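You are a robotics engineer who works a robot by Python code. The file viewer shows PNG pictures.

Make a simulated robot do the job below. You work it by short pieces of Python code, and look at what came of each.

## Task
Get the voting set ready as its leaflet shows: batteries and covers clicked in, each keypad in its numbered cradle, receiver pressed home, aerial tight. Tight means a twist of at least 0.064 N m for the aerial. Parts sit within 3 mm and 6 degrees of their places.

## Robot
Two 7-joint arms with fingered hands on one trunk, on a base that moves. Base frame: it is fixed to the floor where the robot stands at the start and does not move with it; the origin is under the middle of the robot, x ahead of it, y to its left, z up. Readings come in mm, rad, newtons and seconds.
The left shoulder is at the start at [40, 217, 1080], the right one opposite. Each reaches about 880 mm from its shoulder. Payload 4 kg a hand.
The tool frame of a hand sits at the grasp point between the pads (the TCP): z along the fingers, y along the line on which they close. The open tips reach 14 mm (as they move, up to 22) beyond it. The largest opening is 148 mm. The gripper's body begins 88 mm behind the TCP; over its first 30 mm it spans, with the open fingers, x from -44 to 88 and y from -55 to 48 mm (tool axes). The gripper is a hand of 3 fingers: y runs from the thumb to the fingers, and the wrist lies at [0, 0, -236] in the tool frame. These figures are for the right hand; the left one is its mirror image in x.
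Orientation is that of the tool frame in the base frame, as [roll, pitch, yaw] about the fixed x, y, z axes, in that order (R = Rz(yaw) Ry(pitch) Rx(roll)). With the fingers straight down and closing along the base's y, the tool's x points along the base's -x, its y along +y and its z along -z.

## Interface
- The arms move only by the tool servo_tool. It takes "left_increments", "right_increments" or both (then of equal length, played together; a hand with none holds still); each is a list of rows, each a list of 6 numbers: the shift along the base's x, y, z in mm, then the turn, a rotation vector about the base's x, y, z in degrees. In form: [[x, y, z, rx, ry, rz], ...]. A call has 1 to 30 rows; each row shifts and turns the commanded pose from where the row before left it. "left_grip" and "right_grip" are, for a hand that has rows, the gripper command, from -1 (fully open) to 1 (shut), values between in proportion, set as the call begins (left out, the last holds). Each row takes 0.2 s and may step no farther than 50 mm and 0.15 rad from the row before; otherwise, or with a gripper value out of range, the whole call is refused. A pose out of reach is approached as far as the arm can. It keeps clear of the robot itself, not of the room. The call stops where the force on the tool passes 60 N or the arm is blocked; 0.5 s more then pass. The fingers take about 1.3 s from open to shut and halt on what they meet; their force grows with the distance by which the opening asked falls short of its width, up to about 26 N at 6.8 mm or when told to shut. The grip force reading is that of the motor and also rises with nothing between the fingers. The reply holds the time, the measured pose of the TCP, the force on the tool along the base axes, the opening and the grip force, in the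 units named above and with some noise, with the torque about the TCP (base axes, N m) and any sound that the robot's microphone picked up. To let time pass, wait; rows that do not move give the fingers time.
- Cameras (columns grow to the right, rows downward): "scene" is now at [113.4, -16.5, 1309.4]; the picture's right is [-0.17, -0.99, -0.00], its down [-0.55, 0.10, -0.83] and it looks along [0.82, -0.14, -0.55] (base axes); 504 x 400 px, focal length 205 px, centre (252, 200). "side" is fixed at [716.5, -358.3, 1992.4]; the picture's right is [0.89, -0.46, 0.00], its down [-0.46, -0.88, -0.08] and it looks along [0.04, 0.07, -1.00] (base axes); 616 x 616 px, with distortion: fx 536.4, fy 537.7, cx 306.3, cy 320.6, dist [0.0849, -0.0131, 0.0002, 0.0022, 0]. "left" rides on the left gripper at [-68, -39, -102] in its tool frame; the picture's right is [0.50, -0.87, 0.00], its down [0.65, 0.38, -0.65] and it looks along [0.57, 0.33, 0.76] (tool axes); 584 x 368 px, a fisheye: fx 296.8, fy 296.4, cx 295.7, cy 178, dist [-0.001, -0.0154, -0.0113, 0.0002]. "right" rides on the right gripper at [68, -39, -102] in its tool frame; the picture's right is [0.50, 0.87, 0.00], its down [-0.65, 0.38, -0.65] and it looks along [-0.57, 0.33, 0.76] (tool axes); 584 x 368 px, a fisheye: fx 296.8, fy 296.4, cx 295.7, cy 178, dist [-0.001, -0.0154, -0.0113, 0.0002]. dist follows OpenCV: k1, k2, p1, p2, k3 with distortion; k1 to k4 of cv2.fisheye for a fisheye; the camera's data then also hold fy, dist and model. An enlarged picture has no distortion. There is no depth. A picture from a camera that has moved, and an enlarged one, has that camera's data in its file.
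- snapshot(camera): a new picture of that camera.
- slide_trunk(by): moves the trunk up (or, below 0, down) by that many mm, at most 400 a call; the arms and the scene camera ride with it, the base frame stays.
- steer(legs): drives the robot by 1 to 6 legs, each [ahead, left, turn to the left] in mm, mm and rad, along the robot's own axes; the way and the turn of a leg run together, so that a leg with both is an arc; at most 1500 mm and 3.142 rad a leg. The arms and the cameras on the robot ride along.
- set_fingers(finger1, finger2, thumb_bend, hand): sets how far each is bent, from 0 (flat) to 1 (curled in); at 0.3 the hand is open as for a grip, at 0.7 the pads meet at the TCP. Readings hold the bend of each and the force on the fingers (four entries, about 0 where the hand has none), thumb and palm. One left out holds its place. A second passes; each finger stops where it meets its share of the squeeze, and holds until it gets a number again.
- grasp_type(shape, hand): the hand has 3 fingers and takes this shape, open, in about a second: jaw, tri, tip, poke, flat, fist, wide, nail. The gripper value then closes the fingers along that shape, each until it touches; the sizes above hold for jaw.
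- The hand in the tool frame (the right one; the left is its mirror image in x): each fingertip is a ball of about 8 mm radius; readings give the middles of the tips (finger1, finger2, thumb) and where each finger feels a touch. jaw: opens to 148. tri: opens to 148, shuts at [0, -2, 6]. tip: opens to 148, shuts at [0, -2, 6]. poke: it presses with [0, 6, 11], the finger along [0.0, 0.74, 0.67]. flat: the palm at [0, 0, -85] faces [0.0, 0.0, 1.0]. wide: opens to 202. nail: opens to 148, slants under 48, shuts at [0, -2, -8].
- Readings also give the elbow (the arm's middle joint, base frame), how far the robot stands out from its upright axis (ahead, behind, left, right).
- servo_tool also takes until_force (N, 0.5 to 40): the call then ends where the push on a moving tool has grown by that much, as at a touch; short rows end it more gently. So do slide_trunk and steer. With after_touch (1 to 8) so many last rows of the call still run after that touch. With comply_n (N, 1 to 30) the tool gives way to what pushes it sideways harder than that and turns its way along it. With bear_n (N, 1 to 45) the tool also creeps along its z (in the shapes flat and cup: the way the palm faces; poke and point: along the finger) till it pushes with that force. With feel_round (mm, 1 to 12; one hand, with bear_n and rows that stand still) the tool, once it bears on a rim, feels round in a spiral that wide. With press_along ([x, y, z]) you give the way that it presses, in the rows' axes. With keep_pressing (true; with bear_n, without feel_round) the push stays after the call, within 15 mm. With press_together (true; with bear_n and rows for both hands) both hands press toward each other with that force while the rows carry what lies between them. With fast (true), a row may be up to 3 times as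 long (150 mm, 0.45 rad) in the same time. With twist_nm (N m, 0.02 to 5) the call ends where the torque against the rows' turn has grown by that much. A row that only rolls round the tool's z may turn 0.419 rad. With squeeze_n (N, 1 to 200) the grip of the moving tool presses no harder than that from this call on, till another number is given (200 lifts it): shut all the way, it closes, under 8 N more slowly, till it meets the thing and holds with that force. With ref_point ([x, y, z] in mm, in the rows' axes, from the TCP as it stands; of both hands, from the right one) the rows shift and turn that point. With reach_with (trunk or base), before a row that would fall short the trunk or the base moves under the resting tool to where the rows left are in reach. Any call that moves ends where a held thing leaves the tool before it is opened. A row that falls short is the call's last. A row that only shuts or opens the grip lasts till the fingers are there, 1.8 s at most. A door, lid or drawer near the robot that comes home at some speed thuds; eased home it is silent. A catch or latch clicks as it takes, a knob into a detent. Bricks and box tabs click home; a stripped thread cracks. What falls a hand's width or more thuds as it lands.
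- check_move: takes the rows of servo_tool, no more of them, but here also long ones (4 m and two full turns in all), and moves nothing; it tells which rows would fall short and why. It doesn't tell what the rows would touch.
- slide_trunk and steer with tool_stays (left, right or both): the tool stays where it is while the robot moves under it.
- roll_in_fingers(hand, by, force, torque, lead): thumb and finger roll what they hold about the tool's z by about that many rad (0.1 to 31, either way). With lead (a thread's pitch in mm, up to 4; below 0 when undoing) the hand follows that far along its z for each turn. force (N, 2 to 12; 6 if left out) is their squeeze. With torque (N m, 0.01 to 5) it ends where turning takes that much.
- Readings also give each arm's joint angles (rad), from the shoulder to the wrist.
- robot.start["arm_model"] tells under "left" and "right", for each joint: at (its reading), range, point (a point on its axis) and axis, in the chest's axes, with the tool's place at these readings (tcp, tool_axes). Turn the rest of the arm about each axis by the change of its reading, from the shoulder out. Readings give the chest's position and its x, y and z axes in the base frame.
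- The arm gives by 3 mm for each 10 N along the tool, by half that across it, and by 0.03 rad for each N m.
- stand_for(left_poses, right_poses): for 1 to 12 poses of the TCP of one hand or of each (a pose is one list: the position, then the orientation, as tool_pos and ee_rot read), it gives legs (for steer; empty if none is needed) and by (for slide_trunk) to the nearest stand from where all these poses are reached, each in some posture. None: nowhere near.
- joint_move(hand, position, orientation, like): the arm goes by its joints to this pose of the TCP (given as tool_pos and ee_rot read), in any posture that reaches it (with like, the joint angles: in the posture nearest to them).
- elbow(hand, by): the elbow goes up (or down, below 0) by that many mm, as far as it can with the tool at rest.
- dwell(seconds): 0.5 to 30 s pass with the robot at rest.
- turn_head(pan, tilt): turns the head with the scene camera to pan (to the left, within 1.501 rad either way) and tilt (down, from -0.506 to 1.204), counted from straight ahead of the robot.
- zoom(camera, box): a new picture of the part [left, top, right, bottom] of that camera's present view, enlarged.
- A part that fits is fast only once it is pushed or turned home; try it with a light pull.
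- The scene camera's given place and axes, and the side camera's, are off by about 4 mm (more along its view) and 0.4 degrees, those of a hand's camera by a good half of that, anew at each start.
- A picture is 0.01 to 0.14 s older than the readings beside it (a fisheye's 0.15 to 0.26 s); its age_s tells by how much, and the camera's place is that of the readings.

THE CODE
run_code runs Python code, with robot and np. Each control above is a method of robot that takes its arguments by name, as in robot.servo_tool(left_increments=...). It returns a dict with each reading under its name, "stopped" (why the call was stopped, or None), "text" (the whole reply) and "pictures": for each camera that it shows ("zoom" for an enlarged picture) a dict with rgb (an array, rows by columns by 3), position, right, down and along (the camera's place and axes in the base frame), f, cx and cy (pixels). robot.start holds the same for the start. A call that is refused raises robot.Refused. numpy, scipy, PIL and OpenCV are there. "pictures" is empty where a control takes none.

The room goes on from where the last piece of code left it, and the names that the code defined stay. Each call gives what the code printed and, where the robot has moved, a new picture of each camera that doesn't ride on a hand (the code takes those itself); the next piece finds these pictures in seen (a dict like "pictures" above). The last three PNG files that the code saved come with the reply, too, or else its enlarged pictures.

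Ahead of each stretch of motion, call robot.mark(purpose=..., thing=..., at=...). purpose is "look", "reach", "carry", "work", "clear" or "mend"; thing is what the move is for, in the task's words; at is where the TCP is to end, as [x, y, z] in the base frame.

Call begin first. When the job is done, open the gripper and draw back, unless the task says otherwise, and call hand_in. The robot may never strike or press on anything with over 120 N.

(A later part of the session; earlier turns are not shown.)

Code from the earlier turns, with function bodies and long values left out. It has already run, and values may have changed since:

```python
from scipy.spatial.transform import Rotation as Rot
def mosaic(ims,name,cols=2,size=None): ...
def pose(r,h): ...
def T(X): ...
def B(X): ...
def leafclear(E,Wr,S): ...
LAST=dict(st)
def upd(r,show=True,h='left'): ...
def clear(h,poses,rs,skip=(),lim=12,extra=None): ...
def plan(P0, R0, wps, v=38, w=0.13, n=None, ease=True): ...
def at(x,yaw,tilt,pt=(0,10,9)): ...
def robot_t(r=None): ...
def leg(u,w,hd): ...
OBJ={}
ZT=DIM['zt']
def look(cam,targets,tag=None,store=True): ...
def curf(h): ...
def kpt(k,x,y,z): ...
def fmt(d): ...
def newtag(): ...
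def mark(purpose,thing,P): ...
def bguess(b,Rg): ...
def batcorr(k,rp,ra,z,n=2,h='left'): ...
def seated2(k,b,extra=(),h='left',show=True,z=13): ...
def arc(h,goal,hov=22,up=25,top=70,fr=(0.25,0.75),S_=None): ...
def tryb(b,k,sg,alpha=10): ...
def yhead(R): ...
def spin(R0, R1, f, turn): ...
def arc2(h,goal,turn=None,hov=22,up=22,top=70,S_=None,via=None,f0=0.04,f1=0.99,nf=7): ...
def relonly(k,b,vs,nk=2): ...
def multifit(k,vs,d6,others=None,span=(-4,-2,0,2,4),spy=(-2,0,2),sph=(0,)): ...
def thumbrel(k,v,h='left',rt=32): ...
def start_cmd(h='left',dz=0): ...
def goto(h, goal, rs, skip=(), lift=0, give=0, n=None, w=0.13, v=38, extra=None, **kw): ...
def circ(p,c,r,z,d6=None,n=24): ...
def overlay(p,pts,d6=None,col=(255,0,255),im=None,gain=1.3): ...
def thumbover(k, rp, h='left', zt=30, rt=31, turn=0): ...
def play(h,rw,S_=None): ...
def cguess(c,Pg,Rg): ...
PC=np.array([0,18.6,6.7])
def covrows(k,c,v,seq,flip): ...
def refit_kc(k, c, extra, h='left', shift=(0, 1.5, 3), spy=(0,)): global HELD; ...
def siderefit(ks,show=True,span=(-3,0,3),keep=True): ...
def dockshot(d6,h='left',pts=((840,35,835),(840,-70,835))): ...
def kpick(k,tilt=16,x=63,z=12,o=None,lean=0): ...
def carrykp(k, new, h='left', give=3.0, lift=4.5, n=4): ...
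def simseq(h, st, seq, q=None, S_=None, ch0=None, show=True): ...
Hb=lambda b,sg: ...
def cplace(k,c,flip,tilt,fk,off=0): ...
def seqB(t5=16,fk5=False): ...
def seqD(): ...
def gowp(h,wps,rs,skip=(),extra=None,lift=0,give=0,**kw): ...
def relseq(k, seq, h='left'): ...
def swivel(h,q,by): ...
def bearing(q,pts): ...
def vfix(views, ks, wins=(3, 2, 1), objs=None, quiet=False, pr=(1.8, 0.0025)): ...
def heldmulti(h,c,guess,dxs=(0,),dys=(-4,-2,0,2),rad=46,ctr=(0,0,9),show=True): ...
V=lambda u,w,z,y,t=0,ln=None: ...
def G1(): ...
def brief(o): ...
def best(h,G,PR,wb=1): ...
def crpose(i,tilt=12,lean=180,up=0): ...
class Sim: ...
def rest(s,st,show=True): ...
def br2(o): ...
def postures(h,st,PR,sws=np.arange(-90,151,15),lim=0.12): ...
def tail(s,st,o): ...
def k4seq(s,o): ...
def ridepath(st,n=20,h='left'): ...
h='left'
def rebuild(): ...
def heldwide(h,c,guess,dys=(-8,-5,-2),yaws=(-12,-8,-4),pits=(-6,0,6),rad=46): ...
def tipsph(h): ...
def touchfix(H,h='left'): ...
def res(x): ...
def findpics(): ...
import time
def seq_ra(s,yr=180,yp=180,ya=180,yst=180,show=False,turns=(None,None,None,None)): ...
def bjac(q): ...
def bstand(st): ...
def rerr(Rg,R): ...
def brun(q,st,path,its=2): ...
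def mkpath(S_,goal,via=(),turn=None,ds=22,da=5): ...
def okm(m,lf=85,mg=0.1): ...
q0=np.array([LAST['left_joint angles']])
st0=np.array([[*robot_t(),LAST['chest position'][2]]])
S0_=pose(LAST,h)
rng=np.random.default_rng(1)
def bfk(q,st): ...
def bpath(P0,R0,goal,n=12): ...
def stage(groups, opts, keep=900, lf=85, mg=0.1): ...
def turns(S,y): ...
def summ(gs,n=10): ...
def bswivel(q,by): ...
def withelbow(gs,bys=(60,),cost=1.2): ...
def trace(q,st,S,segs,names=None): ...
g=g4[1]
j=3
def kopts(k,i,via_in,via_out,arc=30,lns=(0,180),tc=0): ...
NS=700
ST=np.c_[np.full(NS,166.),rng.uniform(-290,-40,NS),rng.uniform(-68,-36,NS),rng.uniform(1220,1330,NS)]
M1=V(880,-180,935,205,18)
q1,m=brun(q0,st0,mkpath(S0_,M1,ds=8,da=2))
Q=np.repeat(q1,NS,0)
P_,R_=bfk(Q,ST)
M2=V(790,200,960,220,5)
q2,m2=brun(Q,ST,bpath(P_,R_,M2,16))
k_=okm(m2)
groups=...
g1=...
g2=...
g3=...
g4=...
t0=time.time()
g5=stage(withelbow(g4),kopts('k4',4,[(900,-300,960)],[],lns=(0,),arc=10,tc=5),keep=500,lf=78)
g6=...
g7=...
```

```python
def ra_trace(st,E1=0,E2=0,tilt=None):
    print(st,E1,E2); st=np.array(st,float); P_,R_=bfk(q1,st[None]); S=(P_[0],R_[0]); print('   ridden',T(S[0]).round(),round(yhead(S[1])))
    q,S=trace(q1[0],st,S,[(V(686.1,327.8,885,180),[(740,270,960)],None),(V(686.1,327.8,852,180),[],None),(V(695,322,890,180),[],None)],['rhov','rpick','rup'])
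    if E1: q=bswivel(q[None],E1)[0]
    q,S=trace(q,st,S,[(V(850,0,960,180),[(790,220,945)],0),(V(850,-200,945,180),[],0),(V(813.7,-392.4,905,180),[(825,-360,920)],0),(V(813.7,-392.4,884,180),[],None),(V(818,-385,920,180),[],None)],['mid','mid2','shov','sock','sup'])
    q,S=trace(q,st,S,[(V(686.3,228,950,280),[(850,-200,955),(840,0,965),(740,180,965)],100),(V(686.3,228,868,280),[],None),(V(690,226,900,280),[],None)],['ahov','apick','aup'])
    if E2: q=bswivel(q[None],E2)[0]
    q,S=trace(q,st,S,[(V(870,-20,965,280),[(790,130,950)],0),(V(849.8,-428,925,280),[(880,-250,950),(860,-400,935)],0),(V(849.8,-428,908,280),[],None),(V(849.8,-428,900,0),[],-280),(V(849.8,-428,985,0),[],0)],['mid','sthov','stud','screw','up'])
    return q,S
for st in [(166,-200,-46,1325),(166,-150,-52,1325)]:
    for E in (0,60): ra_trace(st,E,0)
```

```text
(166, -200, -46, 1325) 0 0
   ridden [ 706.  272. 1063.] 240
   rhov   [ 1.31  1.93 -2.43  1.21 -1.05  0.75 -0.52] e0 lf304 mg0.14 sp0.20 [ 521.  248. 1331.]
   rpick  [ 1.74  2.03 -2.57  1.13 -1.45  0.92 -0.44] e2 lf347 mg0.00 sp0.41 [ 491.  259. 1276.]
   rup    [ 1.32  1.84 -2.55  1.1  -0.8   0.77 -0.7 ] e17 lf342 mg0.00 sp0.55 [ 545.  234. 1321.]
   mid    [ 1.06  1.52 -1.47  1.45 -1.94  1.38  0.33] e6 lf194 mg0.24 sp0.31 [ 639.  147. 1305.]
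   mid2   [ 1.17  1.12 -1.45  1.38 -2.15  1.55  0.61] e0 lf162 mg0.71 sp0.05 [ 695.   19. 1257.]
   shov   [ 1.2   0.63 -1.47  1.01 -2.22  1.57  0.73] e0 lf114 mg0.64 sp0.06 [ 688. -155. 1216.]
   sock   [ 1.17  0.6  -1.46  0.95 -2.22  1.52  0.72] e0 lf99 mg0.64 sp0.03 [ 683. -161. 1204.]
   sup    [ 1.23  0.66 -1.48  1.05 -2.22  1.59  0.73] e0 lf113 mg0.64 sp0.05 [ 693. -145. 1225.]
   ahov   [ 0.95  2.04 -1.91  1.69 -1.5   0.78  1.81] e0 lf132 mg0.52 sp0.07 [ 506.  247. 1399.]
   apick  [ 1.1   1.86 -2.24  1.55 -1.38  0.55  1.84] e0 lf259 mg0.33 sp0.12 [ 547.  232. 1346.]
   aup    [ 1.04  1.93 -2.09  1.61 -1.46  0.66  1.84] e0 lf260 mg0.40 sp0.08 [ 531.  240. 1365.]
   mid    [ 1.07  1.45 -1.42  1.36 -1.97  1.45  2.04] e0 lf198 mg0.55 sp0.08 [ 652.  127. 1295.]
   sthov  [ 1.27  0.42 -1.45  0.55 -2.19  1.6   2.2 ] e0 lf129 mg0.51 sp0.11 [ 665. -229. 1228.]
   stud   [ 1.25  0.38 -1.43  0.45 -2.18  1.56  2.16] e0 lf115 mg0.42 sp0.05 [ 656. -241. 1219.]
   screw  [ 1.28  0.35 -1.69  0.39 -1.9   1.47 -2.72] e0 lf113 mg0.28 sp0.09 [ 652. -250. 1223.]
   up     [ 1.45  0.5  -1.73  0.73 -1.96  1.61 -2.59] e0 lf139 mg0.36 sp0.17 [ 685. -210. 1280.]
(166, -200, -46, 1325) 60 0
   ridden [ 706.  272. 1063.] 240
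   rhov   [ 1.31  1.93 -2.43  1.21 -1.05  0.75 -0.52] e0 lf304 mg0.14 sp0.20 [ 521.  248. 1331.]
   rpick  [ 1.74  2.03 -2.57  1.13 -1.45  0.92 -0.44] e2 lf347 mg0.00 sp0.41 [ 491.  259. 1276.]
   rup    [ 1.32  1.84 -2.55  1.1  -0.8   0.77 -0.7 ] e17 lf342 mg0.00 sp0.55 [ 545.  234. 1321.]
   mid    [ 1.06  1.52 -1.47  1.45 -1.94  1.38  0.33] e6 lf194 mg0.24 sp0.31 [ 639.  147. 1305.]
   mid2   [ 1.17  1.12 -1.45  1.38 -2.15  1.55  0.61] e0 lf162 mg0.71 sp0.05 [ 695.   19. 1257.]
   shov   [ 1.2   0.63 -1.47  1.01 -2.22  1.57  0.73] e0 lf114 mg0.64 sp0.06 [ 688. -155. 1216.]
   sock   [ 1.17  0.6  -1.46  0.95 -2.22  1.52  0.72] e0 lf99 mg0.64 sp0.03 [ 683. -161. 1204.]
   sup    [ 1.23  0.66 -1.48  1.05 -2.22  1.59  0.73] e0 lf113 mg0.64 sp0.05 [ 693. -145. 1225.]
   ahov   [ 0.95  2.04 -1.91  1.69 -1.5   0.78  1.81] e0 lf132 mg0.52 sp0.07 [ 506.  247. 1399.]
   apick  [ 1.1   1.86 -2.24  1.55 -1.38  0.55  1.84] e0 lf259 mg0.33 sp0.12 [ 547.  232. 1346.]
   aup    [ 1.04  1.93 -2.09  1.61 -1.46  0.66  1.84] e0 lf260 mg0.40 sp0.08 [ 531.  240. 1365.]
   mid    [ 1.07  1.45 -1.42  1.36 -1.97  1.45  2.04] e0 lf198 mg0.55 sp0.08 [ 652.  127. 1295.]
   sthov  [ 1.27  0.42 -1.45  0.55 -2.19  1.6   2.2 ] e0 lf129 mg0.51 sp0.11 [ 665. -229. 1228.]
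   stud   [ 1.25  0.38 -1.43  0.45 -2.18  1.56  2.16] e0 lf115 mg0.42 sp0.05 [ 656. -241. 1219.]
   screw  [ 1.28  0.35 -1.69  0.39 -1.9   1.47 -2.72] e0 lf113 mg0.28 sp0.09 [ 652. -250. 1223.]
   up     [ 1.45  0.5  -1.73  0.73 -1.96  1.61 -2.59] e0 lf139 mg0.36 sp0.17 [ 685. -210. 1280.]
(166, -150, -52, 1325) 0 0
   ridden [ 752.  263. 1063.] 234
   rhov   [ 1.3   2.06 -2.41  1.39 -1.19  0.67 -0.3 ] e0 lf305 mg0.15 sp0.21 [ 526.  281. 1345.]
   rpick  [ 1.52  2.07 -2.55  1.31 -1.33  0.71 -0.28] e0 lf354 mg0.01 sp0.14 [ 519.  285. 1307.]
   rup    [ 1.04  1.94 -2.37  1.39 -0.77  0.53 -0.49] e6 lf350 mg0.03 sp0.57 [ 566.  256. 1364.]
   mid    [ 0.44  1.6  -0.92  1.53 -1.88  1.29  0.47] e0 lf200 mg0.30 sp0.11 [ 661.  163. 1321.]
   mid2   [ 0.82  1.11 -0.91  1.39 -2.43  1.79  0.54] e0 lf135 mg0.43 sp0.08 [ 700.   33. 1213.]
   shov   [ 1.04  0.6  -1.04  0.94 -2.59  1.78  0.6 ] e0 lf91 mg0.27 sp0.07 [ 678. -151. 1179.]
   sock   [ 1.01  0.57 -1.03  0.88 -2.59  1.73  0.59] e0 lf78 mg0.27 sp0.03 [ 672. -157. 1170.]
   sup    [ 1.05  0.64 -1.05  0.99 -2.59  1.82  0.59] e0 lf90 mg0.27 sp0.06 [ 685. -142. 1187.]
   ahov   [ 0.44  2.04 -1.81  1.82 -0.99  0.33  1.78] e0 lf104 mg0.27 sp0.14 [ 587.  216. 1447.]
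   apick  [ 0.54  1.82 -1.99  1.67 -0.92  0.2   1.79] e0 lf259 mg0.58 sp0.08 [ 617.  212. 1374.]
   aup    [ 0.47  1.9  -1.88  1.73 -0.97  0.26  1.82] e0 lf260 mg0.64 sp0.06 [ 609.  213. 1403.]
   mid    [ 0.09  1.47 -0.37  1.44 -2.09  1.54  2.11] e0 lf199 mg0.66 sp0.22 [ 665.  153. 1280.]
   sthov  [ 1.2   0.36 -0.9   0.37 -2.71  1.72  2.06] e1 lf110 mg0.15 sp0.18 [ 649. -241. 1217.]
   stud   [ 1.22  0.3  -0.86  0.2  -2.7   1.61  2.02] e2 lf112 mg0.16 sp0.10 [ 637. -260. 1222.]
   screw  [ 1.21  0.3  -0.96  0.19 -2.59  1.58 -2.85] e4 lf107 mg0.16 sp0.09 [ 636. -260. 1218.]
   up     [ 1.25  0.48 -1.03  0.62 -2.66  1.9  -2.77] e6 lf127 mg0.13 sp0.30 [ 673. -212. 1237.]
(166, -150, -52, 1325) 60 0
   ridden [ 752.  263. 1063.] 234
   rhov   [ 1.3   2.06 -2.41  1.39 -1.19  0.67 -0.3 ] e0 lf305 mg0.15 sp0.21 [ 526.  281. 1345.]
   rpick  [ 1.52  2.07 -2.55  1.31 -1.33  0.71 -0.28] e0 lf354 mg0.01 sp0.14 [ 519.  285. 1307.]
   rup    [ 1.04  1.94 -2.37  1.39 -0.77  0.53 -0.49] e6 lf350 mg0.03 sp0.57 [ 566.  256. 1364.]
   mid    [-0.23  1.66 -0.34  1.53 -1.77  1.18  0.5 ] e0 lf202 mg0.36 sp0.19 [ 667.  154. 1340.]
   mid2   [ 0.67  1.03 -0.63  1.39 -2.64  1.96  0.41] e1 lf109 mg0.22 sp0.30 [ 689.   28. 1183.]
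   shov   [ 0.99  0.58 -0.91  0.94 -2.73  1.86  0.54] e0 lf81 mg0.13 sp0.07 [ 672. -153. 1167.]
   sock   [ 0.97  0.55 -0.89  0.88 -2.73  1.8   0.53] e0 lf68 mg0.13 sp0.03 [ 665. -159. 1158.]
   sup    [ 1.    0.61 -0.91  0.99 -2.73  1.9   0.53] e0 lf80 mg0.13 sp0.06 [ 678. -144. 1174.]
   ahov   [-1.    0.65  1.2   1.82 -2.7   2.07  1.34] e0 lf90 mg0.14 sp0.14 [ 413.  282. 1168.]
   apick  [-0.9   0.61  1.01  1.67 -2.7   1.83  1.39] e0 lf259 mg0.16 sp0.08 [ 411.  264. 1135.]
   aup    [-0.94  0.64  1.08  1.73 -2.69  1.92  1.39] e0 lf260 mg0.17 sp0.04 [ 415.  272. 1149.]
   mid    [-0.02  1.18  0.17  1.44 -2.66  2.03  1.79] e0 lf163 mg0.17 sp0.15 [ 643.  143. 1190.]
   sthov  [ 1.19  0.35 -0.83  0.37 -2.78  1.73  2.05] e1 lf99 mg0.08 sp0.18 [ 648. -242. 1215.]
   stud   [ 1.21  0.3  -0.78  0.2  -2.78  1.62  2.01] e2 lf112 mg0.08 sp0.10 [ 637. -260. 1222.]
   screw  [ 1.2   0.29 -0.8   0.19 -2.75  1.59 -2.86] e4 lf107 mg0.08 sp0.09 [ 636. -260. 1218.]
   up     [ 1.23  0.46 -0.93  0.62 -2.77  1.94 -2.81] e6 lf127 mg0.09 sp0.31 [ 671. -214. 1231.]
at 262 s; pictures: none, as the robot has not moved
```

```python
def bvar(path,dP,dR):
    n=len(path); out=[]
    for j,(P,R) in enumerate(path):
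        f_=(j+1)/n; s_=np.sin(np.pi*f_)**2; s2=s_*np.cos(np.pi*f_)*2.0
        out.append((P+dP*s_,Rot.from_rotvec(dR[:,:3]*s_+dR[:,3:]*s2).as_matrix()@R))
    return out
def samp(N,tl=12,yw=25,dz=50,du=40):
    dP=B(np.c_[rng.uniform(0,du,N),np.zeros(N),rng.uniform(0,dz,N)]); dR=np.radians(np.c_[rng.normal(0,tl,(N,2)),rng.normal(0,yw,N),rng.normal(0,tl/2,(N,2)),rng.normal(0,yw/2,N)]); k_=rng.uniform(0,1,(N,1)); return dP*k_,dR*k_
def quality(q,m): return np.minimum.reduce([m['mg']/0.4,(m['lf']-55)/50,(q[:,3]-0.2)/0.6,(m['ez']-980)/80,(590-m['ew'])/60,np.where(m['e']<4,9,-1)])
def beam(pop,trips,rep=6,keep=700):
    # pop: dict q, st, ql (worst quality), c; trips: list of (transit segs, local segs)
    for nm,S,tr,loc in trips:
        idx=np.repeat(np.arange(len(pop['q'])),rep); q=pop['q'][idx]; st=pop['st'][idx]; ql=pop['ql'][idx].copy(); c=pop['c'][idx].copy(); dP,dR=samp(len(q))
        if S is None: P_,R_=bfk(q,st); path=bpath(P_,R_,tr[0],14); q,m=brun(q,st,path); ql=np.minimum(ql,quality(q,m)); path=mkpath(tr[0],*tr[1]); Sx=tr[1][0]
        else: path=mkpath(S,*tr); Sx=tr[0]
        q,m=brun(q,st,bvar(path,dP,dR)); ql=np.minimum(ql,quality(q,m)); c+=m['tr']+np.linalg.norm(dR,axis=1)*2
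        for goal,via,turn in loc:
            q,m=brun(q,st,mkpath(Sx,goal,via,turn)); Sx=goal; ql=np.minimum(ql,quality(q,m))
        sc=np.minimum(ql,1.0)-0.01*c-0.06*np.abs(q[:,0]-1.3)-0.06*np.abs(q[:,2]+1.7); ids=pop['id'][idx]; od=np.argsort(-sc); cnt={}; sel=[]
        for j in od:
            if cnt.get(ids[j],0)<3: cnt[ids[j]]=cnt.get(ids[j],0)+1; sel.append(j)
            if len(sel)>=keep: break
        sel=np.array(sel); pop=dict(q=q[sel],st=st[sel],ql=ql[sel],c=c[sel],id=ids[sel]); print(nm,'best',pop['ql'][:3].round(2),pop['st'][0].round(),pop['q'][0].round(2),'%.0fs'%(time.time()-t0))
    return pop
NS=400; ST=np.c_[np.full(NS,166.),rng.uniform(-290,-40,NS),rng.uniform(-72,-40,NS),rng.uniform(1200,1330,NS)]
t0=time.time(); pop0=dict(q=np.repeat(q1,NS,0),st=ST,ql=np.ones(NS)*9,c=np.zeros(NS),id=np.arange(NS))
TR=[('recv',None,(V(760,260,960,215,5),(V(686.1,327.8,885,180),[(700,315,915)],None)),[(V(686.1,327.8,852,180),[],None),(V(695,322,890,180),[],None)]),
 ('sock',V(695,322,890,180),(V(813.7,-392.4,905,180),[(780,220,940),(830,0,945),(835,-200,940),(825,-360,920)],0),[(V(813.7,-392.4,884,180),[],None),(V(818,-385,920,180),[],None)]),
 ('aer',V(818,-385,920,180),(V(686.3,228,950,280),[(835,-200,950),(830,0,960),(740,180,960)],100),[(V(686.3,228,868,280),[],None),(V(690,226,900,280),[],None)]),
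 ('stud',V(690,226,900,280),(V(849.8,-428,925,280),[(790,130,945),(850,-20,950),(870,-250,945),(860,-400,935)],0),[(V(849.8,-428,908,280),[],None),(V(849.8,-428,900,0),[],-280),(V(849.8,-428,985,0),[],0)])]
pop=beam(pop0,TR,rep=5,keep=450)
for j in range(25): print(pop['st'][j].round(),pop['q'][j].round(2),pop['ql'][j].round(2),pop['c'][j].round(1))
```

```text
recv best [0.84 0.84 0.84] [ 166. -151.  -41. 1302.] [ 0.73  1.84 -1.83  1.47 -1.19  0.67 -0.17] 1s
sock best [0.66 0.64 0.62] [ 166. -202.  -41. 1280.] [ 1.34  0.56 -1.53  1.01 -2.2   1.68  0.67] 3s
aer best [0.66 0.66 0.66] [ 166. -202.  -41. 1280.] [ 1.21  1.98 -1.93  1.68 -1.76  1.02  1.84] 5s
stud best [0.5 0.5 0.5] [ 166. -172.  -55. 1257.] [ 1.6   0.74 -1.79  0.96 -1.95  1.7  -2.49] 11s
[ 166. -172.  -55. 1257.] [ 1.6   0.74 -1.79  0.96 -1.95  1.7  -2.49] 0.5 8.7
[ 166. -172.  -55. 1257.] [ 1.6   0.74 -1.81  0.96 -1.94  1.69 -2.49] 0.5 8.6
[ 166. -172.  -55. 1257.] [ 1.59  0.74 -1.77  0.96 -1.97  1.71 -2.49] 0.5 8.9
[ 166. -110.  -59. 1253.] [ 1.55  0.63 -1.71  0.7  -2.02  1.77 -2.6 ] 0.45 9.3
[ 166. -110.  -59. 1253.] [ 1.55  0.63 -1.69  0.7  -2.03  1.78 -2.6 ] 0.45 9.4
[ 166. -110.  -59. 1253.] [ 1.55  0.63 -1.7   0.7  -2.02  1.77 -2.6 ] 0.45 9.4
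[ 166. -247.  -56. 1231.] [ 1.67  0.99 -1.79  1.27 -2.03  1.76 -2.45] 0.4 10.9
[ 166. -247.  -56. 1231.] [ 1.69  0.99 -1.82  1.27 -2.    1.74 -2.44] 0.4 10.6
[ 166. -247.  -56. 1231.] [ 1.66  0.99 -1.78  1.27 -2.03  1.77 -2.45] 0.33 9.3
[ 166. -234.  -55. 1227.] [ 1.66  0.95 -1.76  1.22 -2.04  1.78 -2.46] 0.22 9.9
[ 166. -234.  -55. 1227.] [ 1.7   0.94 -1.83  1.22 -1.98  1.74 -2.45] 0.22 9.4
[ 166. -234.  -55. 1227.] [ 1.66  0.95 -1.76  1.22 -2.03  1.78 -2.46] 0.22 10.0
[ 166. -158.  -49. 1250.] [ 1.55  0.49 -1.69  0.68 -2.04  1.79 -2.66] 0.14 10.1
[ 166. -158.  -49. 1250.] [ 1.55  0.5  -1.67  0.68 -2.06  1.8  -2.66] 0.14 10.0
[ 166. -158.  -49. 1250.] [ 1.54  0.5  -1.65  0.68 -2.09  1.81 -2.66] 0.14 10.5
[ 166. -208.  -48. 1259.] [ 1.55  0.64 -1.69  0.93 -2.05  1.76 -2.56] 0.09 8.2
[ 166. -208.  -48. 1259.] [ 1.54  0.64 -1.66  0.93 -2.08  1.77 -2.56] 0.09 8.3
[ 166. -208.  -48. 1259.] [ 1.56  0.64 -1.72  0.93 -2.02  1.74 -2.55] 0.09 8.4
[ 166. -144.  -50. 1219.] [ 1.61  0.45 -1.72  0.6  -2.03  1.85 -2.72] 0.09 9.4
[ 166. -144.  -50. 1219.] [ 1.61  0.45 -1.74  0.6  -2.    1.84 -2.71] 0.09 9.7
[ 166. -144.  -50. 1219.] [ 1.61  0.45 -1.74  0.6  -2.    1.84 -2.71] 0.09 9.7
[ 166. -223.  -54. 1236.] [ 1.61  0.89 -1.71  1.16 -2.06  1.79 -2.48] 0.07 8.4
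[ 166. -223.  -54. 1236.] [ 1.6   0.89 -1.7   1.16 -2.07  1.8  -2.48] 0.07 8.8
[ 166. -223.  -54. 1236.] [ 1.62  0.88 -1.73  1.16 -2.05  1.78 -2.48] 0.07 8.6
[ 166. -202.  -41. 1280.] [ 1.5   0.35 -1.67  0.59 -2.04  1.74 -2.72] 0.04 9.5
at 262 s; pictures: none, as the robot has not moved
```

```python
def beam2(pop,trips,rep=25,per=8):
    for nm,S,tr,loc in trips:
        idx=np.repeat(np.arange(len(pop['q'])),rep); q=pop['q'][idx]; st=pop['st'][idx]; c=pop['c'][idx].copy(); dP,dR=samp(len(q)); ql=np.ones(len(q))*9
        if S is None: P_,R_=bfk(q,st); path=bpath(P_,R_,tr[0],14); q,m=brun(q,st,path); ql=np.minimum(ql,quality(q,m)); path=mkpath(tr[0],*tr[1]); Sx=tr[1][0]
        else: path=mkpath(S,*tr); Sx=tr[0]
        q,m=brun(q,st,bvar(path,dP,dR)); ql=np.minimum(ql,quality(q,m)); c+=m['tr']+np.linalg.norm(dR,axis=1)*2
        for goal,via,turn in loc:
            q,m=brun(q,st,mkpath(Sx,goal,via,turn)); Sx=goal; ql=np.minimum(ql,quality(q,m))
        qa=np.c_[pop['qa'][idx],ql]; sc=np.minimum(qa.min(1),1.0)+0.3*np.minimum(ql,1)-0.01*c-0.15*np.abs(q[:,0]-1.4); ids=pop['id'][idx]; sel=np.concatenate([np.where(ids==i_)[0][np.argsort(-sc[ids==i_])[:per]] for i_ in np.unique(ids)])
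        pop=dict(q=q[sel],st=st[sel],qa=qa[sel],c=c[sel],id=ids[sel])
    return pop
C=np.array([(166,w_,hd,z_) for w_,hd in [(-240,-45),(-200,-48),(-200,-55),(-160,-55),(-120,-60),(-80,-66)] for z_ in (1260,1295,1330)],float); n_=len(C); t0=time.time()
pop=beam2(dict(q=np.repeat(q1,n_*5,0),st=np.repeat(C,5,0),qa=np.ones((n_*5,1))*9,c=np.zeros(n_*5),id=np.repeat(np.arange(n_),5)),TR,rep=25,per=6); print(time.time()-t0)
for i_ in range(n_):
    j=np.where(pop['id']==i_)[0][0]; print(C[i_],pop['q'][j].round(2),pop['qa'][j,1:].round(2),pop['c'][j].round(1))
```

```text
16.447640419006348
[ 166. -240.  -45. 1260.] [ 1.64  0.63 -1.92  0.98 -1.83  1.62 -2.52] [0.56 0.64 0.94 1.04] 8.7
[ 166. -240.  -45. 1295.] [ 1.54  0.62 -1.81  0.95 -1.92  1.61 -2.52] [0.14 0.68 0.99 1.  ] 9.4
[ 166. -240.  -45. 1330.] [ 1.51  0.59 -1.91  0.91 -1.81  1.49 -2.5 ] [0.05 0.14 0.47 0.81] 8.8
[ 166. -200.  -48. 1260.] [ 1.61  0.6  -1.87  0.88 -1.87  1.66 -2.54] [0.7  0.64 0.81 0.95] 8.4
[ 166. -200.  -48. 1295.] [ 1.51  0.59 -1.77  0.85 -1.95  1.64 -2.54] [0.33 0.72 0.97 0.79] 8.2
[ 166. -200.  -48. 1330.] [ 1.41  0.57 -1.64  0.8  -2.05  1.63 -2.56] [0.06 0.53 0.92 0.53] 9.0
[ 166. -200.  -55. 1260.] [ 1.63  0.82 -1.85  1.08 -1.92  1.65 -2.44] [0.57 0.66 0.57 0.85] 10.6
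[ 166. -200.  -55. 1295.] [ 1.54  0.81 -1.82  1.05 -1.93  1.59 -2.42] [0.33 0.66 0.65 0.94] 8.4
[ 166. -200.  -55. 1330.] [ 1.59  0.76 -2.08  1.01 -1.67  1.38 -2.38] [0.23 0.51 0.53 0.77] 8.0
[ 166. -160.  -55. 1260.] [ 1.59  0.69 -1.8   0.89 -1.93  1.69 -2.51] [0.63 0.68 0.69 0.85] 11.2
[ 166. -160.  -55. 1295.] [ 1.52  0.68 -1.78  0.86 -1.93  1.63 -2.5 ] [0.37 0.81 0.73 0.81] 8.5
[ 166. -160.  -55. 1330.] [ 1.39  0.66 -1.6   0.81 -2.07  1.64 -2.52] [0.82 0.53 0.68 0.56] 14.2
[ 166. -120.  -60. 1260.] [ 1.56  0.72 -1.74  0.82 -1.99  1.73 -2.53] [0.58 0.55 0.52 0.8 ] 10.7
[ 166. -120.  -60. 1295.] [ 1.49  0.7  -1.71  0.78 -1.98  1.67 -2.52] [0.37 0.75 0.65 0.63] 9.5
[ 166. -120.  -60. 1330.] [ 1.42  0.67 -1.7   0.72 -1.96  1.6  -2.52] [0.22 0.46 0.38 0.26] 9.5
[ 166.  -80.  -66. 1260.] [ 1.53  0.77 -1.65  0.75 -2.06  1.77 -2.56] [0.42 0.48 0.41 0.68] 11.2
[ 166.  -80.  -66. 1295.] [ 1.47  0.75 -1.69  0.71 -1.98  1.68 -2.53] [0.34 0.52 0.44 0.44] 8.2
[ 166.  -80.  -66. 1330.] [ 1.43  0.71 -1.76  0.65 -1.87  1.57 -2.53] [ 0.24  0.47  0.37 -1.  ] 9.6
at 262 s; pictures: none, as the robot has not moved
```

```python
STA=np.array([166,-200,-48,1265.])
def opt(q,st,S,tr,loc=(),nxt=None,N=600,tl=14,yw=25,dz=40,du=30,wc=0.05,top=5,show=True):
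    Q=np.repeat(np.array([q],float),N,0); St=np.repeat(np.array([st],float),N,0); dP,dR=samp(N,tl,yw,dz,du); dP[0]=0; dR[0]=0; path=mkpath(S,*tr)
    q_,m=brun(Q,St,bvar(path,dP,dR)); ql=quality(q_,m); lf=m['lf']; mg=m['mg']; c=m['tr']+np.linalg.norm(dR,axis=1)*3+np.linalg.norm(dP,axis=1)/100; qe=q_.copy(); Sx=tr[0]
    for goal,via,turn in loc:
        q_,m=brun(q_,St,mkpath(Sx,goal,via,turn)); Sx=goal; ql=np.minimum(ql,quality(q_,m)); lf=np.minimum(lf,m['lf']); mg=np.minimum(mg,m['mg'])
    qn=np.full(N,np.nan)
    if nxt is not None:
        for goal,via,turn in nxt:
            q_,m=brun(q_,St,mkpath(Sx,goal,via,turn)); Sx=goal; qn=np.fmin(qn,quality(q_,m))
    sc=np.minimum(ql,0.9)+(0.5*np.minimum(qn,0.9) if nxt is not None else 0)-wc*c; od=np.argsort(-sc)
    if show:
        for j in list(od[:top])+[0]: print('  ql %.2f nxt %.2f c %.1f lf %.0f mg %.2f'%(ql[j],qn[j],c[j],lf[j],mg[j]),qe[j].round(2),'dP',T(dP[j]).round(),'dR',np.degrees(dR[j]).round())
    j=od[0]; return [(P[0],R[0]) for P,R in bvar(path,dP[j:j+1],dR[j:j+1])]
qc=np.array(LAST['left_joint angles']); P_,R_=bfk(qc[None],STA[None]); S=(P_[0],R_[0]); print(T(S[0]).round(),yhead(S[1]))
loc=[(V(686.1,327.8,852,180),[],None),(V(695,322,890,180),[],None)]; nx=[(V(813.7,-392.4,884,180),[(780,220,950),(840,0,965),(845,-200,955),(825,-360,920)],0)]
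pth=opt(qc,STA,S,(V(686.1,327.8,885,180),[(730,320,920)],None),loc,nx,N=1500,tl=16,yw=40)
P0,R0=pose(LAST,h); ps=[(P0+[0,0,z_],R0) for z_ in np.arange(0,69,4.)]; print('lift',fmt(clear(h,ps,[(44,6),(44,6),(16,6)],skip=('k4',))))
rp_=[(P+[0,0,68],R) for P,R in ridepath(STA)]; print('ride',fmt(clear(h,rp_,[(44,6),(44,6),(16,6)],lim=30)), leg(*STA[:3]))
```

```text
[841. 249. 914.] 200.31966121845204
  ql 0.70 nxt 0.30 c 5.6 lf 281 mg 0.28 [ 1.31  2.13 -2.15  1.32 -1.42  1.   -0.45] dP [ 4.  0. 32.] dR [ -9. -21.  18.  -9.  11.   4.]
  ql 0.72 nxt 0.40 c 7.5 lf 217 mg 0.29 [ 1.34  2.14 -2.15  1.32 -1.46  1.03 -0.44] dP [25. -0. 23.] dR [ -0.  -9.  71.   3. -12.  -3.]
  ql 0.71 nxt 0.35 c 6.9 lf 251 mg 0.28 [ 1.33  2.14 -2.15  1.32 -1.44  1.02 -0.44] dP [ 4.  0. 30.] dR [  4. -12.  53.  -3.  -8. -33.]
  ql 0.69 nxt 0.27 c 6.2 lf 269 mg 0.28 [ 1.3   2.13 -2.15  1.32 -1.4   0.99 -0.45] dP [10.  0.  0.] dR [-22.  -3.  51.  -6.   2.  24.]
  ql 0.64 nxt 0.01 c 5.0 lf 265 mg 0.26 [ 1.2   2.09 -2.17  1.32 -1.25  0.9  -0.47] dP [6. 0. 9.] dR [-10.  -3.  41.   5.   2.  10.]
  ql 1.53 nxt -1.00 c 1.2 lf 275 mg 0.61 [-0.32  1.83 -1.68  1.32 -2.21 -0.76  1.96] dP [0. 0. 0.] dR [0. 0. 0. 0. 0. 0.]
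lift {'sill': 7.6, 'table': 7.5}
ride {} [-53.53164634766833, 24.446997297077278, 0.5750148528559635]
at 262 s; pictures: none, as the robot has not moved
```

```python
def showpath(q,st,pth,every=1):
    q=np.array([q],float); st=np.array([st],float)
    for j,pr in enumerate(pth):
        q,m=brun(q,st,[pr]); zt=T(-pr[1][:,2])
        if j%every==0 or j==len(pth)-1: print('  ',T(pr[0]).round(),'yaw %.0f tilt %.0f lean %.0f'%(yhead(pr[1]),np.degrees(np.arccos(min(1,zt[2]))),np.degrees(np.arctan2(zt[1],zt[0]))%360),q[0].round(2),m['E'][0].round(),'lf %.0f'%m['lf'][0])
    return q[0]
showpath(qc,STA,pth)
# hand-made: swing the lean round toward the elbow side while it fades
for ln,tl,yw in [(235,26,205),(250,22,205),(265,20,200)]:
    mid=V(775,295,925,yw,tl,ln); mid2=V(715,322,912,188,10,ln+25); G=V(686.1,327.8,885,180); p2=plan(*S,[mid,mid2,G],v=15,w=0.06,ease=False); print(ln,tl,yw); showpath(qc,STA,p2,4)
```

```text
[822. 261. 920.] yaw 203 tilt 27 lean 187 [ 0.26  1.95 -1.69  1.53 -1.87 -0.16  1.55] [ 590.  177. 1369.] lf 281
   [804. 274. 932.] yaw 211 tilt 28 lean 180 [ 0.29  1.99 -1.8   1.53 -1.8  -0.34  1.69] [ 582.  181. 1379.] lf 305
   [785. 287. 945.] yaw 216 tilt 33 lean 183 [ 0.59  2.08 -1.97  1.63 -1.53 -0.24  1.28] [ 536.  212. 1385.] lf 318
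   [766. 300. 950.] yaw 212 tilt 37 lean 193 [ 0.64  2.12 -2.03  1.75 -0.74 -0.33  0.4 ] [ 519.  219. 1393.] lf 310
   [746. 312. 947.] yaw 200 tilt 35 lean 200 [ 0.46  2.09 -2.    1.79 -0.66 -0.44  0.3 ] [ 544.  201. 1400.] lf 309
   [725. 321. 930.] yaw 190 tilt 25 lean 202 [ 0.58  2.1  -2.02  1.69 -1.04 -0.08  0.28] [ 529.  213. 1394.] lf 324
   [705. 325. 904.] yaw 184 tilt 9 lean 199 [ 1.27  2.22 -2.07  1.47 -1.53  0.83 -0.18] [ 451.  269. 1310.] lf 347
   [686. 328. 885.] yaw 180 tilt 0 lean 178 [ 1.31  2.13 -2.15  1.32 -1.42  1.   -0.45] [ 477.  262. 1294.] lf 355
235 26 205
   [830. 257. 917.] yaw 200 tilt 28 lean 199 [ 0.58  1.96 -1.76  1.57 -2.13  0.2   1.46] [ 567.  202. 1355.] lf 259
   [784. 290. 925.] yaw 202 tilt 26 lean 228 [ 0.4   1.99 -1.66  1.64 -2.07  0.4   1.39] [ 574.  188. 1377.] lf 252
   [748. 309. 922.] yaw 196 tilt 19 lean 239 [ 0.36  2.01 -1.72  1.59 -1.43  0.34  0.67] [ 574.  185. 1383.] lf 283
   [717. 321. 913.] yaw 188 tilt 10 lean 258 [ 0.67  2.02 -1.9   1.47 -1.17  0.61 -0.01] [ 546.  214. 1363.] lf 315
   [686. 328. 885.] yaw 180 tilt 0 lean 56 [ 1.03  2.04 -2.17  1.32 -1.    0.79 -0.56] [ 515.  242. 1324.] lf 347
250 22 205
   [832. 256. 917.] yaw 200 tilt 27 lean 199 [ 0.47  1.95 -1.7   1.56 -2.04  0.16  1.43] [ 577.  192. 1359.] lf 259
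   [797. 282. 924.] yaw 201 tilt 22 lean 228 [ 0.08  1.97 -1.48  1.56 -1.5   0.24  1.01] [ 605.  157. 1381.] lf 258
   [761. 303. 924.] yaw 199 tilt 19 lean 252 [ 0.18  1.98 -1.56  1.53 -1.31  0.44  0.61] [ 596.  167. 1380.] lf 272
   [725. 319. 916.] yaw 191 tilt 12 lean 266 [ 0.5   1.98 -1.81  1.45 -1.09  0.6   0.02] [ 566.  198. 1367.] lf 307
   [693. 327. 894.] yaw 182 tilt 3 lean 272 [ 0.85  2.01 -2.09  1.35 -0.92  0.71 -0.49] [ 533.  229. 1340.] lf 341
   [686. 328. 885.] yaw 180 tilt 0 lean 5 [ 0.95  2.02 -2.17  1.32 -0.88  0.75 -0.61] [ 524.  236. 1329.] lf 344
265 20 200
   [836. 254. 917.] yaw 200 tilt 27 lean 198 [ 0.38  1.94 -1.64  1.54 -1.97  0.11  1.4 ] [ 586.  184. 1361.] lf 259
   [809. 274. 924.] yaw 198 tilt 20 lean 226 [-0.71  2.05 -1.19  1.5  -1.89 -0.32  1.97] [ 670.   69. 1368.] lf 245
   [774. 295. 925.] yaw 199 tilt 20 lean 265 [-1.03  2.11 -1.12  1.45 -2.15 -0.47  2.41] [ 694.   28. 1340.] lf 227
   [727. 318. 916.] yaw 191 tilt 12 lean 280 [-0.96  2.   -1.25  1.4  -2.04 -0.7   2.17] [ 680.   67. 1331.] lf 251
   [692. 327. 894.] yaw 182 tilt 3 lean 287 [-0.88  1.87 -1.36  1.34 -1.88 -0.88  1.89] [ 662.  109. 1312.] lf 258
   [686. 328. 885.] yaw 180 tilt 0 lean 236 [-0.86  1.83 -1.38  1.32 -1.85 -0.93  1.84] [ 656.  120. 1305.] lf 258
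at 262 s; pictures: none, as the robot has not moved
```

```python
def jtrace(qa,qb,st,n=30):
    Q=qa+(qb-qa)*np.linspace(0,1,n)[:,None]; St=np.repeat(np.array([st],float),n,0); P,R=bfk(Q,St); c,Rc_=bstand(St); X=T(c[:,None]+bjac(Q)[3]@Rc_.transpose(0,2,1))
    return list(zip(P,R)),leafclear(X[:,3][:,None],X[:,5],X[:,1])[:,0],X[:,3]
Gh=V(686.1,327.8,900,180)
opts_=[x for x in postures(h,STA,Gh,sws=np.arange(-110,0,10),lim=0.15) if x[2]==1]
for br,sw,wb,mg,q_,E,lf in opts_:
    qq,S_=q_,Gh; q2,m=brun(q_[None],STA[None],mkpath(Gh,V(686.1,327.8,852,180))+mkpath(V(686.1,327.8,852,180),V(695,322,890,180))); q3,m3=brun(q2,STA[None],mkpath(V(695,322,890,180),*nx[0]))
    print(br,sw,q_.round(2),E.round(),'pick mg %.2f | sock'%m['mg'][0],q3[0].round(2),'e%.0f lf%.0f mg%.2f'%(m3['e'][0],m3['lf'][0],m3['mg'][0]))
```

```text
1 -110 [ 2.12  2.38 -1.81  1.34 -2.65  2.   -0.83] [ 417.  253. 1131.] pick mg 0.16 | sock [ 1.72  0.54 -2.55  1.14 -1.21  1.    0.86] e1 lf120 mg0.01
1 -100 [ 1.99  2.36 -1.86  1.34 -2.44  1.84 -0.71] [ 415.  264. 1159.] pick mg 0.20 | sock [ 1.68  0.58 -2.44  1.14 -1.34  1.06  0.88] e0 lf119 mg0.08
1 -90 [ 1.86  2.33 -1.92  1.34 -2.25  1.68 -0.61] [ 418.  271. 1188.] pick mg 0.24 | sock [ 1.58  0.66 -2.17  1.14 -1.63  1.23  0.9 ] e0 lf117 mg0.25
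1 -80 [ 1.73  2.29 -1.97  1.34 -2.06  1.52 -0.53] [ 424.  275. 1217.] pick mg 0.28 | sock [ 1.47  0.7  -1.93  1.14 -1.85  1.37  0.88] e0 lf113 mg0.32
1 -70 [ 1.6   2.26 -2.02  1.34 -1.88  1.37 -0.48] [ 435.  275. 1245.] pick mg 0.32 | sock [ 1.37  0.72 -1.71  1.14 -2.03  1.5   0.83] e0 lf106 mg0.36
1 -60 [ 1.46  2.21 -2.06  1.34 -1.69  1.22 -0.44] [ 448.  272. 1272.] pick mg 0.34 | sock [ 1.27  0.72 -1.51  1.14 -2.2   1.63  0.78] e0 lf94 mg0.41
1 -50 [ 1.32  2.17 -2.09  1.34 -1.5   1.08 -0.44] [ 465.  266. 1296.] pick mg 0.29 | sock [ 1.18  0.71 -1.3   1.14 -2.38  1.75  0.7 ] e0 lf78 mg0.45
1 -40 [ 1.17  2.12 -2.11  1.34 -1.29  0.94 -0.47] [ 485.  256. 1316.] pick mg 0.26 | sock [ 1.09  0.69 -1.11  1.14 -2.56  1.87  0.61] e0 lf58 mg0.30
1 -30 [ 1.01  2.07 -2.12  1.34 -1.05  0.83 -0.54] [ 507.  244. 1333.] pick mg 0.24 | sock [ 1.03  0.66 -0.97  1.14 -2.7   1.96  0.54] e0 lf43 mg0.16
1 -20 [ 0.83  2.02 -2.11  1.34 -0.79  0.73 -0.66] [ 530.  229. 1345.] pick mg 0.25 | sock [-1.15  2.57  0.33  1.44 -1.06  0.71  0.99] e68 lf139 mg0.00
1 -10 [ 0.64  1.98 -2.08  1.34 -0.49  0.67 -0.84] [ 553.  212. 1353.] pick mg 0.30 | sock [-1.15  2.57  0.33  1.44 -1.06  0.71  0.99] e68 lf139 mg0.00
at 262 s; pictures: none, as the robot has not moved
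```

```python
QH=[x[4] for x in opts_ if x[1]==-70][0]
ps,lf,E=jtrace(qc,QH,STA,16)
for (P,R),e_ in zip(ps,E): print(T(P).round(),round(yhead(R)),round(np.degrees(np.arccos(-R[2,2]))),e_.round())
print(fmt(clear(h,ps,[(44,6),(44,6),(16,6)],lim=30)))
import textwrap; print(robot.joint_move.__doc__)
```

```text
[841. 249. 914.] 200 29 [ 567.  204. 1347.]
[846. 267. 926.] 198 31 [ 558.  210. 1348.]
[846. 285. 937.] 196 32 [ 550.  216. 1347.]
[844. 303. 946.] 194 33 [ 540.  223. 1346.]
[839. 319. 953.] 193 33 [ 531.  229. 1344.]
[830. 333. 957.] 191 32 [ 522.  235. 1340.]
[820. 346. 959.] 190 31 [ 512.  241. 1335.]
[807. 356. 959.] 190 30 [ 502.  247. 1330.]
[793. 364. 957.] 189 28 [ 493.  252. 1323.]
[778. 368. 952.] 189 25 [ 484.  257. 1315.]
[762. 370. 946.] 188 22 [ 475.  262. 1306.]
[746. 368. 938.] 187 19 [ 466.  266. 1295.]
[730. 363. 929.] 186 15 [ 457.  269. 1284.]
[714. 354. 919.] 185 10 [ 449.  272. 1272.]
[700. 343. 910.] 183 5 [ 442.  274. 1259.]
[686. 328. 900.] 180 0 [ 435.  275. 1245.]
{'recv': 20.6}
None
at 262 s; pictures: none, as the robot has not moved
```

```python
P0,R0=pose(LAST,h); mark('clear','keypad 4',P0+[0,0,65])
r=upd(robot.servo_tool(left_increments=[[0,0,-3.5,0,0,0]]))
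r=upd(robot.set_fingers(finger1=.505,finger2=.505,hand='left'))
vs,full=look(h,[('k4',kpt('k4',10,0,15),60)],newtag()); mosaic([vs[0],full],'a.png')
```

```text
t 262.4 stop None | left tcp [ 976.31 -248.15  843.  ] y-heading 167.6 tilt 29.3 F [ 0.45 -0.04  2.2 ] w 31.1 gf 4.6
   q [0.654, 1.941, -1.796, 1.548, -2.166, 0.176, 1.477] elb [ 724. -135. 1275.] bend [0.54, 0.54, 0.65] ff [4.7, 4.5, 0.1, 0.1, 0.0, 0.0] tips [[-32.9, 15.8, 7.2], [33.6, 16.4, 7.0], [-0.1, -16.5, 6.3]]
   extra {'left_touch': [[-26.8, 16.8, 7.0], [27.0, 16.1, 7.0], None], "left joints allow a turn about the tool's z of": [5.236, -3.142]}
t 263.9 stop None | left tcp [ 975.87 -248.66  841.2 ] y-heading 167.6 tilt 29.2 F [-0.17  0.15 -0.1 ] w 38.0 gf 0.1
   q [0.658, 1.939, -1.801, 1.546, -2.166, 0.173, 1.478] elb [ 720. -137. 1276.] bend [0.51, 0.5, 0.65] ff [0.0, 0.1, 0.1, 0.1, 0.0, 0.0] tips [[-38.1, 20.4, 7.9], [38.4, 20.8, 7.1], [-0.1, -16.5, 6.3]]
   extra {'left_mean force': [0.27, -0.08, 0.81], 'right_mean force': [0.21, 0.12, -0.02]}
at 264 s; pictures: scene, side, a.png
```

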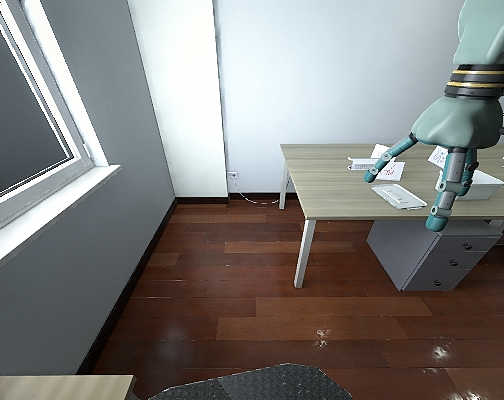

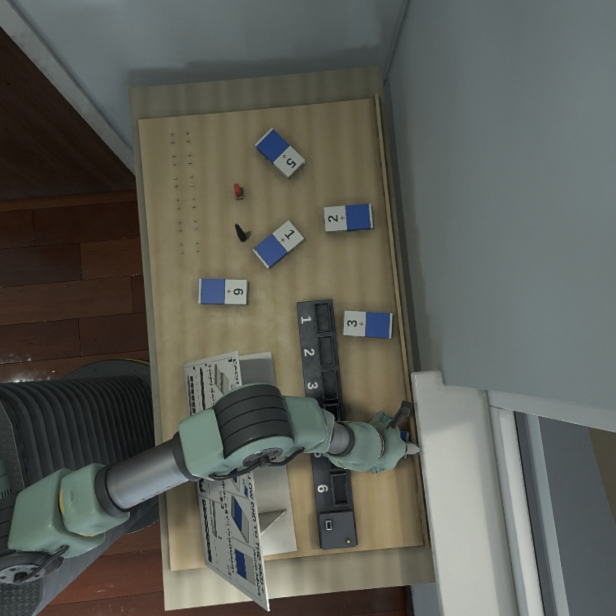

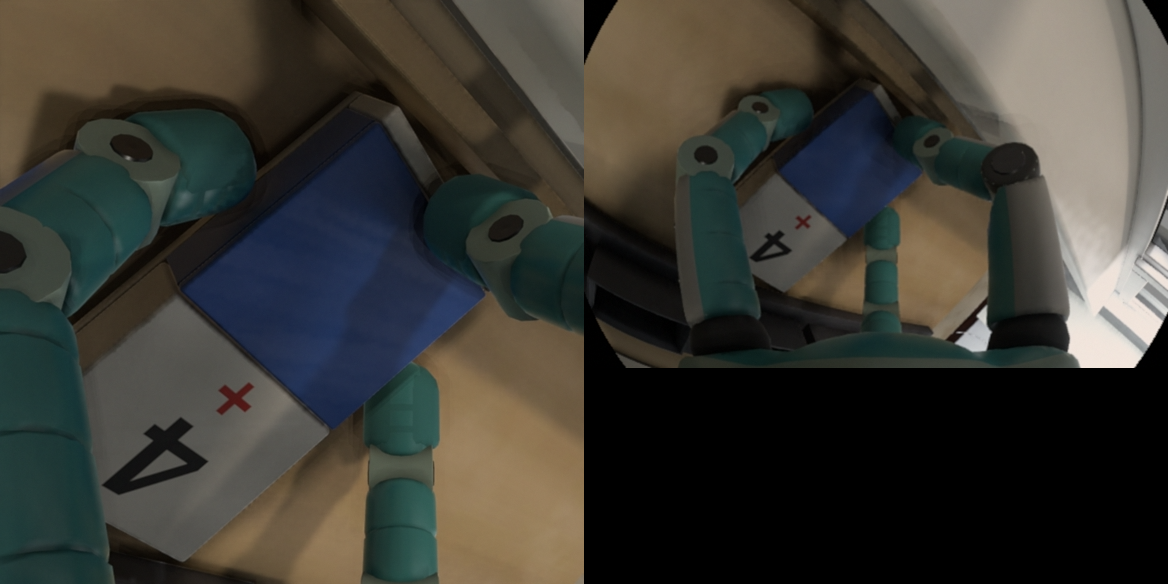

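```python
P0,R0=pose(LAST,h); ps=[(P0+[0,0,z_],R0) for z_ in np.arange(0,71,4.)]; print('lift',fmt(clear(h,ps,curf(h),skip=('k4',))))
r=upd(robot.slide_trunk(by=69)); print(LAST['chest position'])
rp_=ridepath(STA); print('ride',fmt(clear(h,rp_,curf(h),lim=30)), leg(*STA[:3]))
```

```text
lift {'sill': 8.7, 'table': 2.1}
t 265.4 stop None | left tcp [ 976.07 -247.82  910.2 ] y-heading 167.6 tilt 29.2 F [0.46 0.73 0.1 ] w 39.8 gf 0.0
   q [0.644, 1.944, -1.789, 1.55, -2.147, 0.168, 1.464] elb [ 721. -139. 1344.] bend [0.5, 0.5, 0.65] ff [0.0, 0.0, 0.0, 0.1, 0.1, 0.0] tips [[-39.2, 22.4, 5.2], [38.8, 22.2, 6.3], [-0.1, -16.5, 6.3]]
[59.1, -301.8, 1264.2]
ride {'sill': 35.0} [-53.53164634766833, 24.446997297077278, 0.5750148528559635]
at 265 s; pictures: scene, side
```

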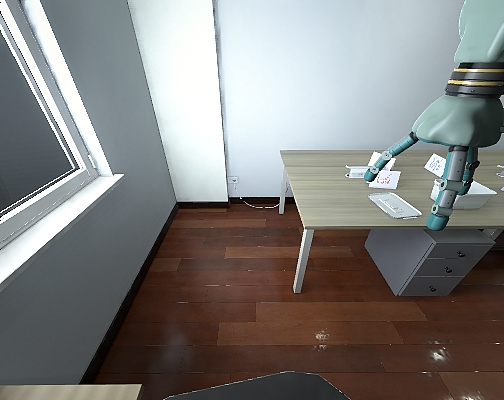

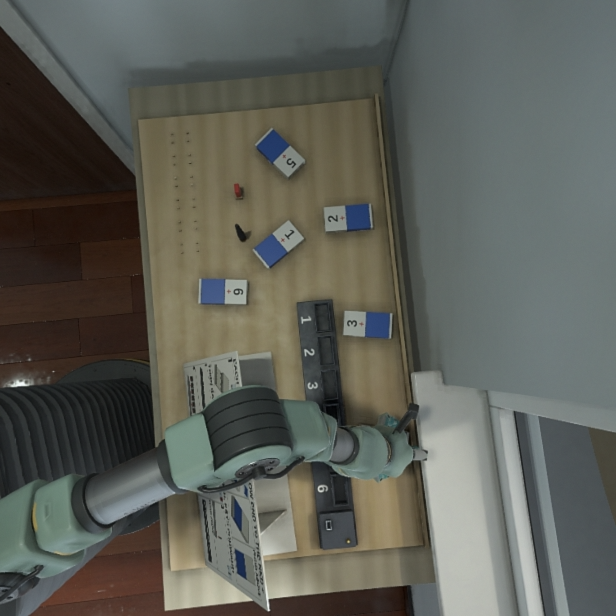

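```python
mark('reach','receiver',V(686.1,327.8,839,180)[0])
r=upd(robot.steer(legs=[leg(*STA[:3])])); print(robot_t(),LAST['chest position'])
siderefit(['k4','k3','k6'])
```

```text
t 267.6 stop None | left tcp [838.54 249.79 912.1 ] y-heading 200.7 tilt 29.2 F [ 0.13 -0.06 -0.2 ] w 39.8 gf 0.0
   q [0.644, 1.946, -1.787, 1.552, -2.147, 0.169, 1.464] elb [ 565.  206. 1345.] bend [0.5, 0.5, 0.65] ff [0.0, 0.0, 0.0, 0.0, 0.0, 0.1] tips [[-39.2, 22.4, 5.2], [38.8, 22.2, 6.3], [-0.1, -16.5, 6.3]]
(np.float64(163.08926965061744), np.float64(-200.86485537502122), np.float64(-47.4851889903427)) [78.4, -248.5, 1262.9]
k4 [ 966.07 -246.73  166.52] moved [-2.69  0.83  3.7 ] 41
k3 [961.18   5.5  170.81] moved [-0.15 -0.03 -0.07] 40
k6 [612.94 112.9  353.08] moved [ 0.1   0.   -0.04] 47
at 268 s; pictures: scene, side, b.png
```

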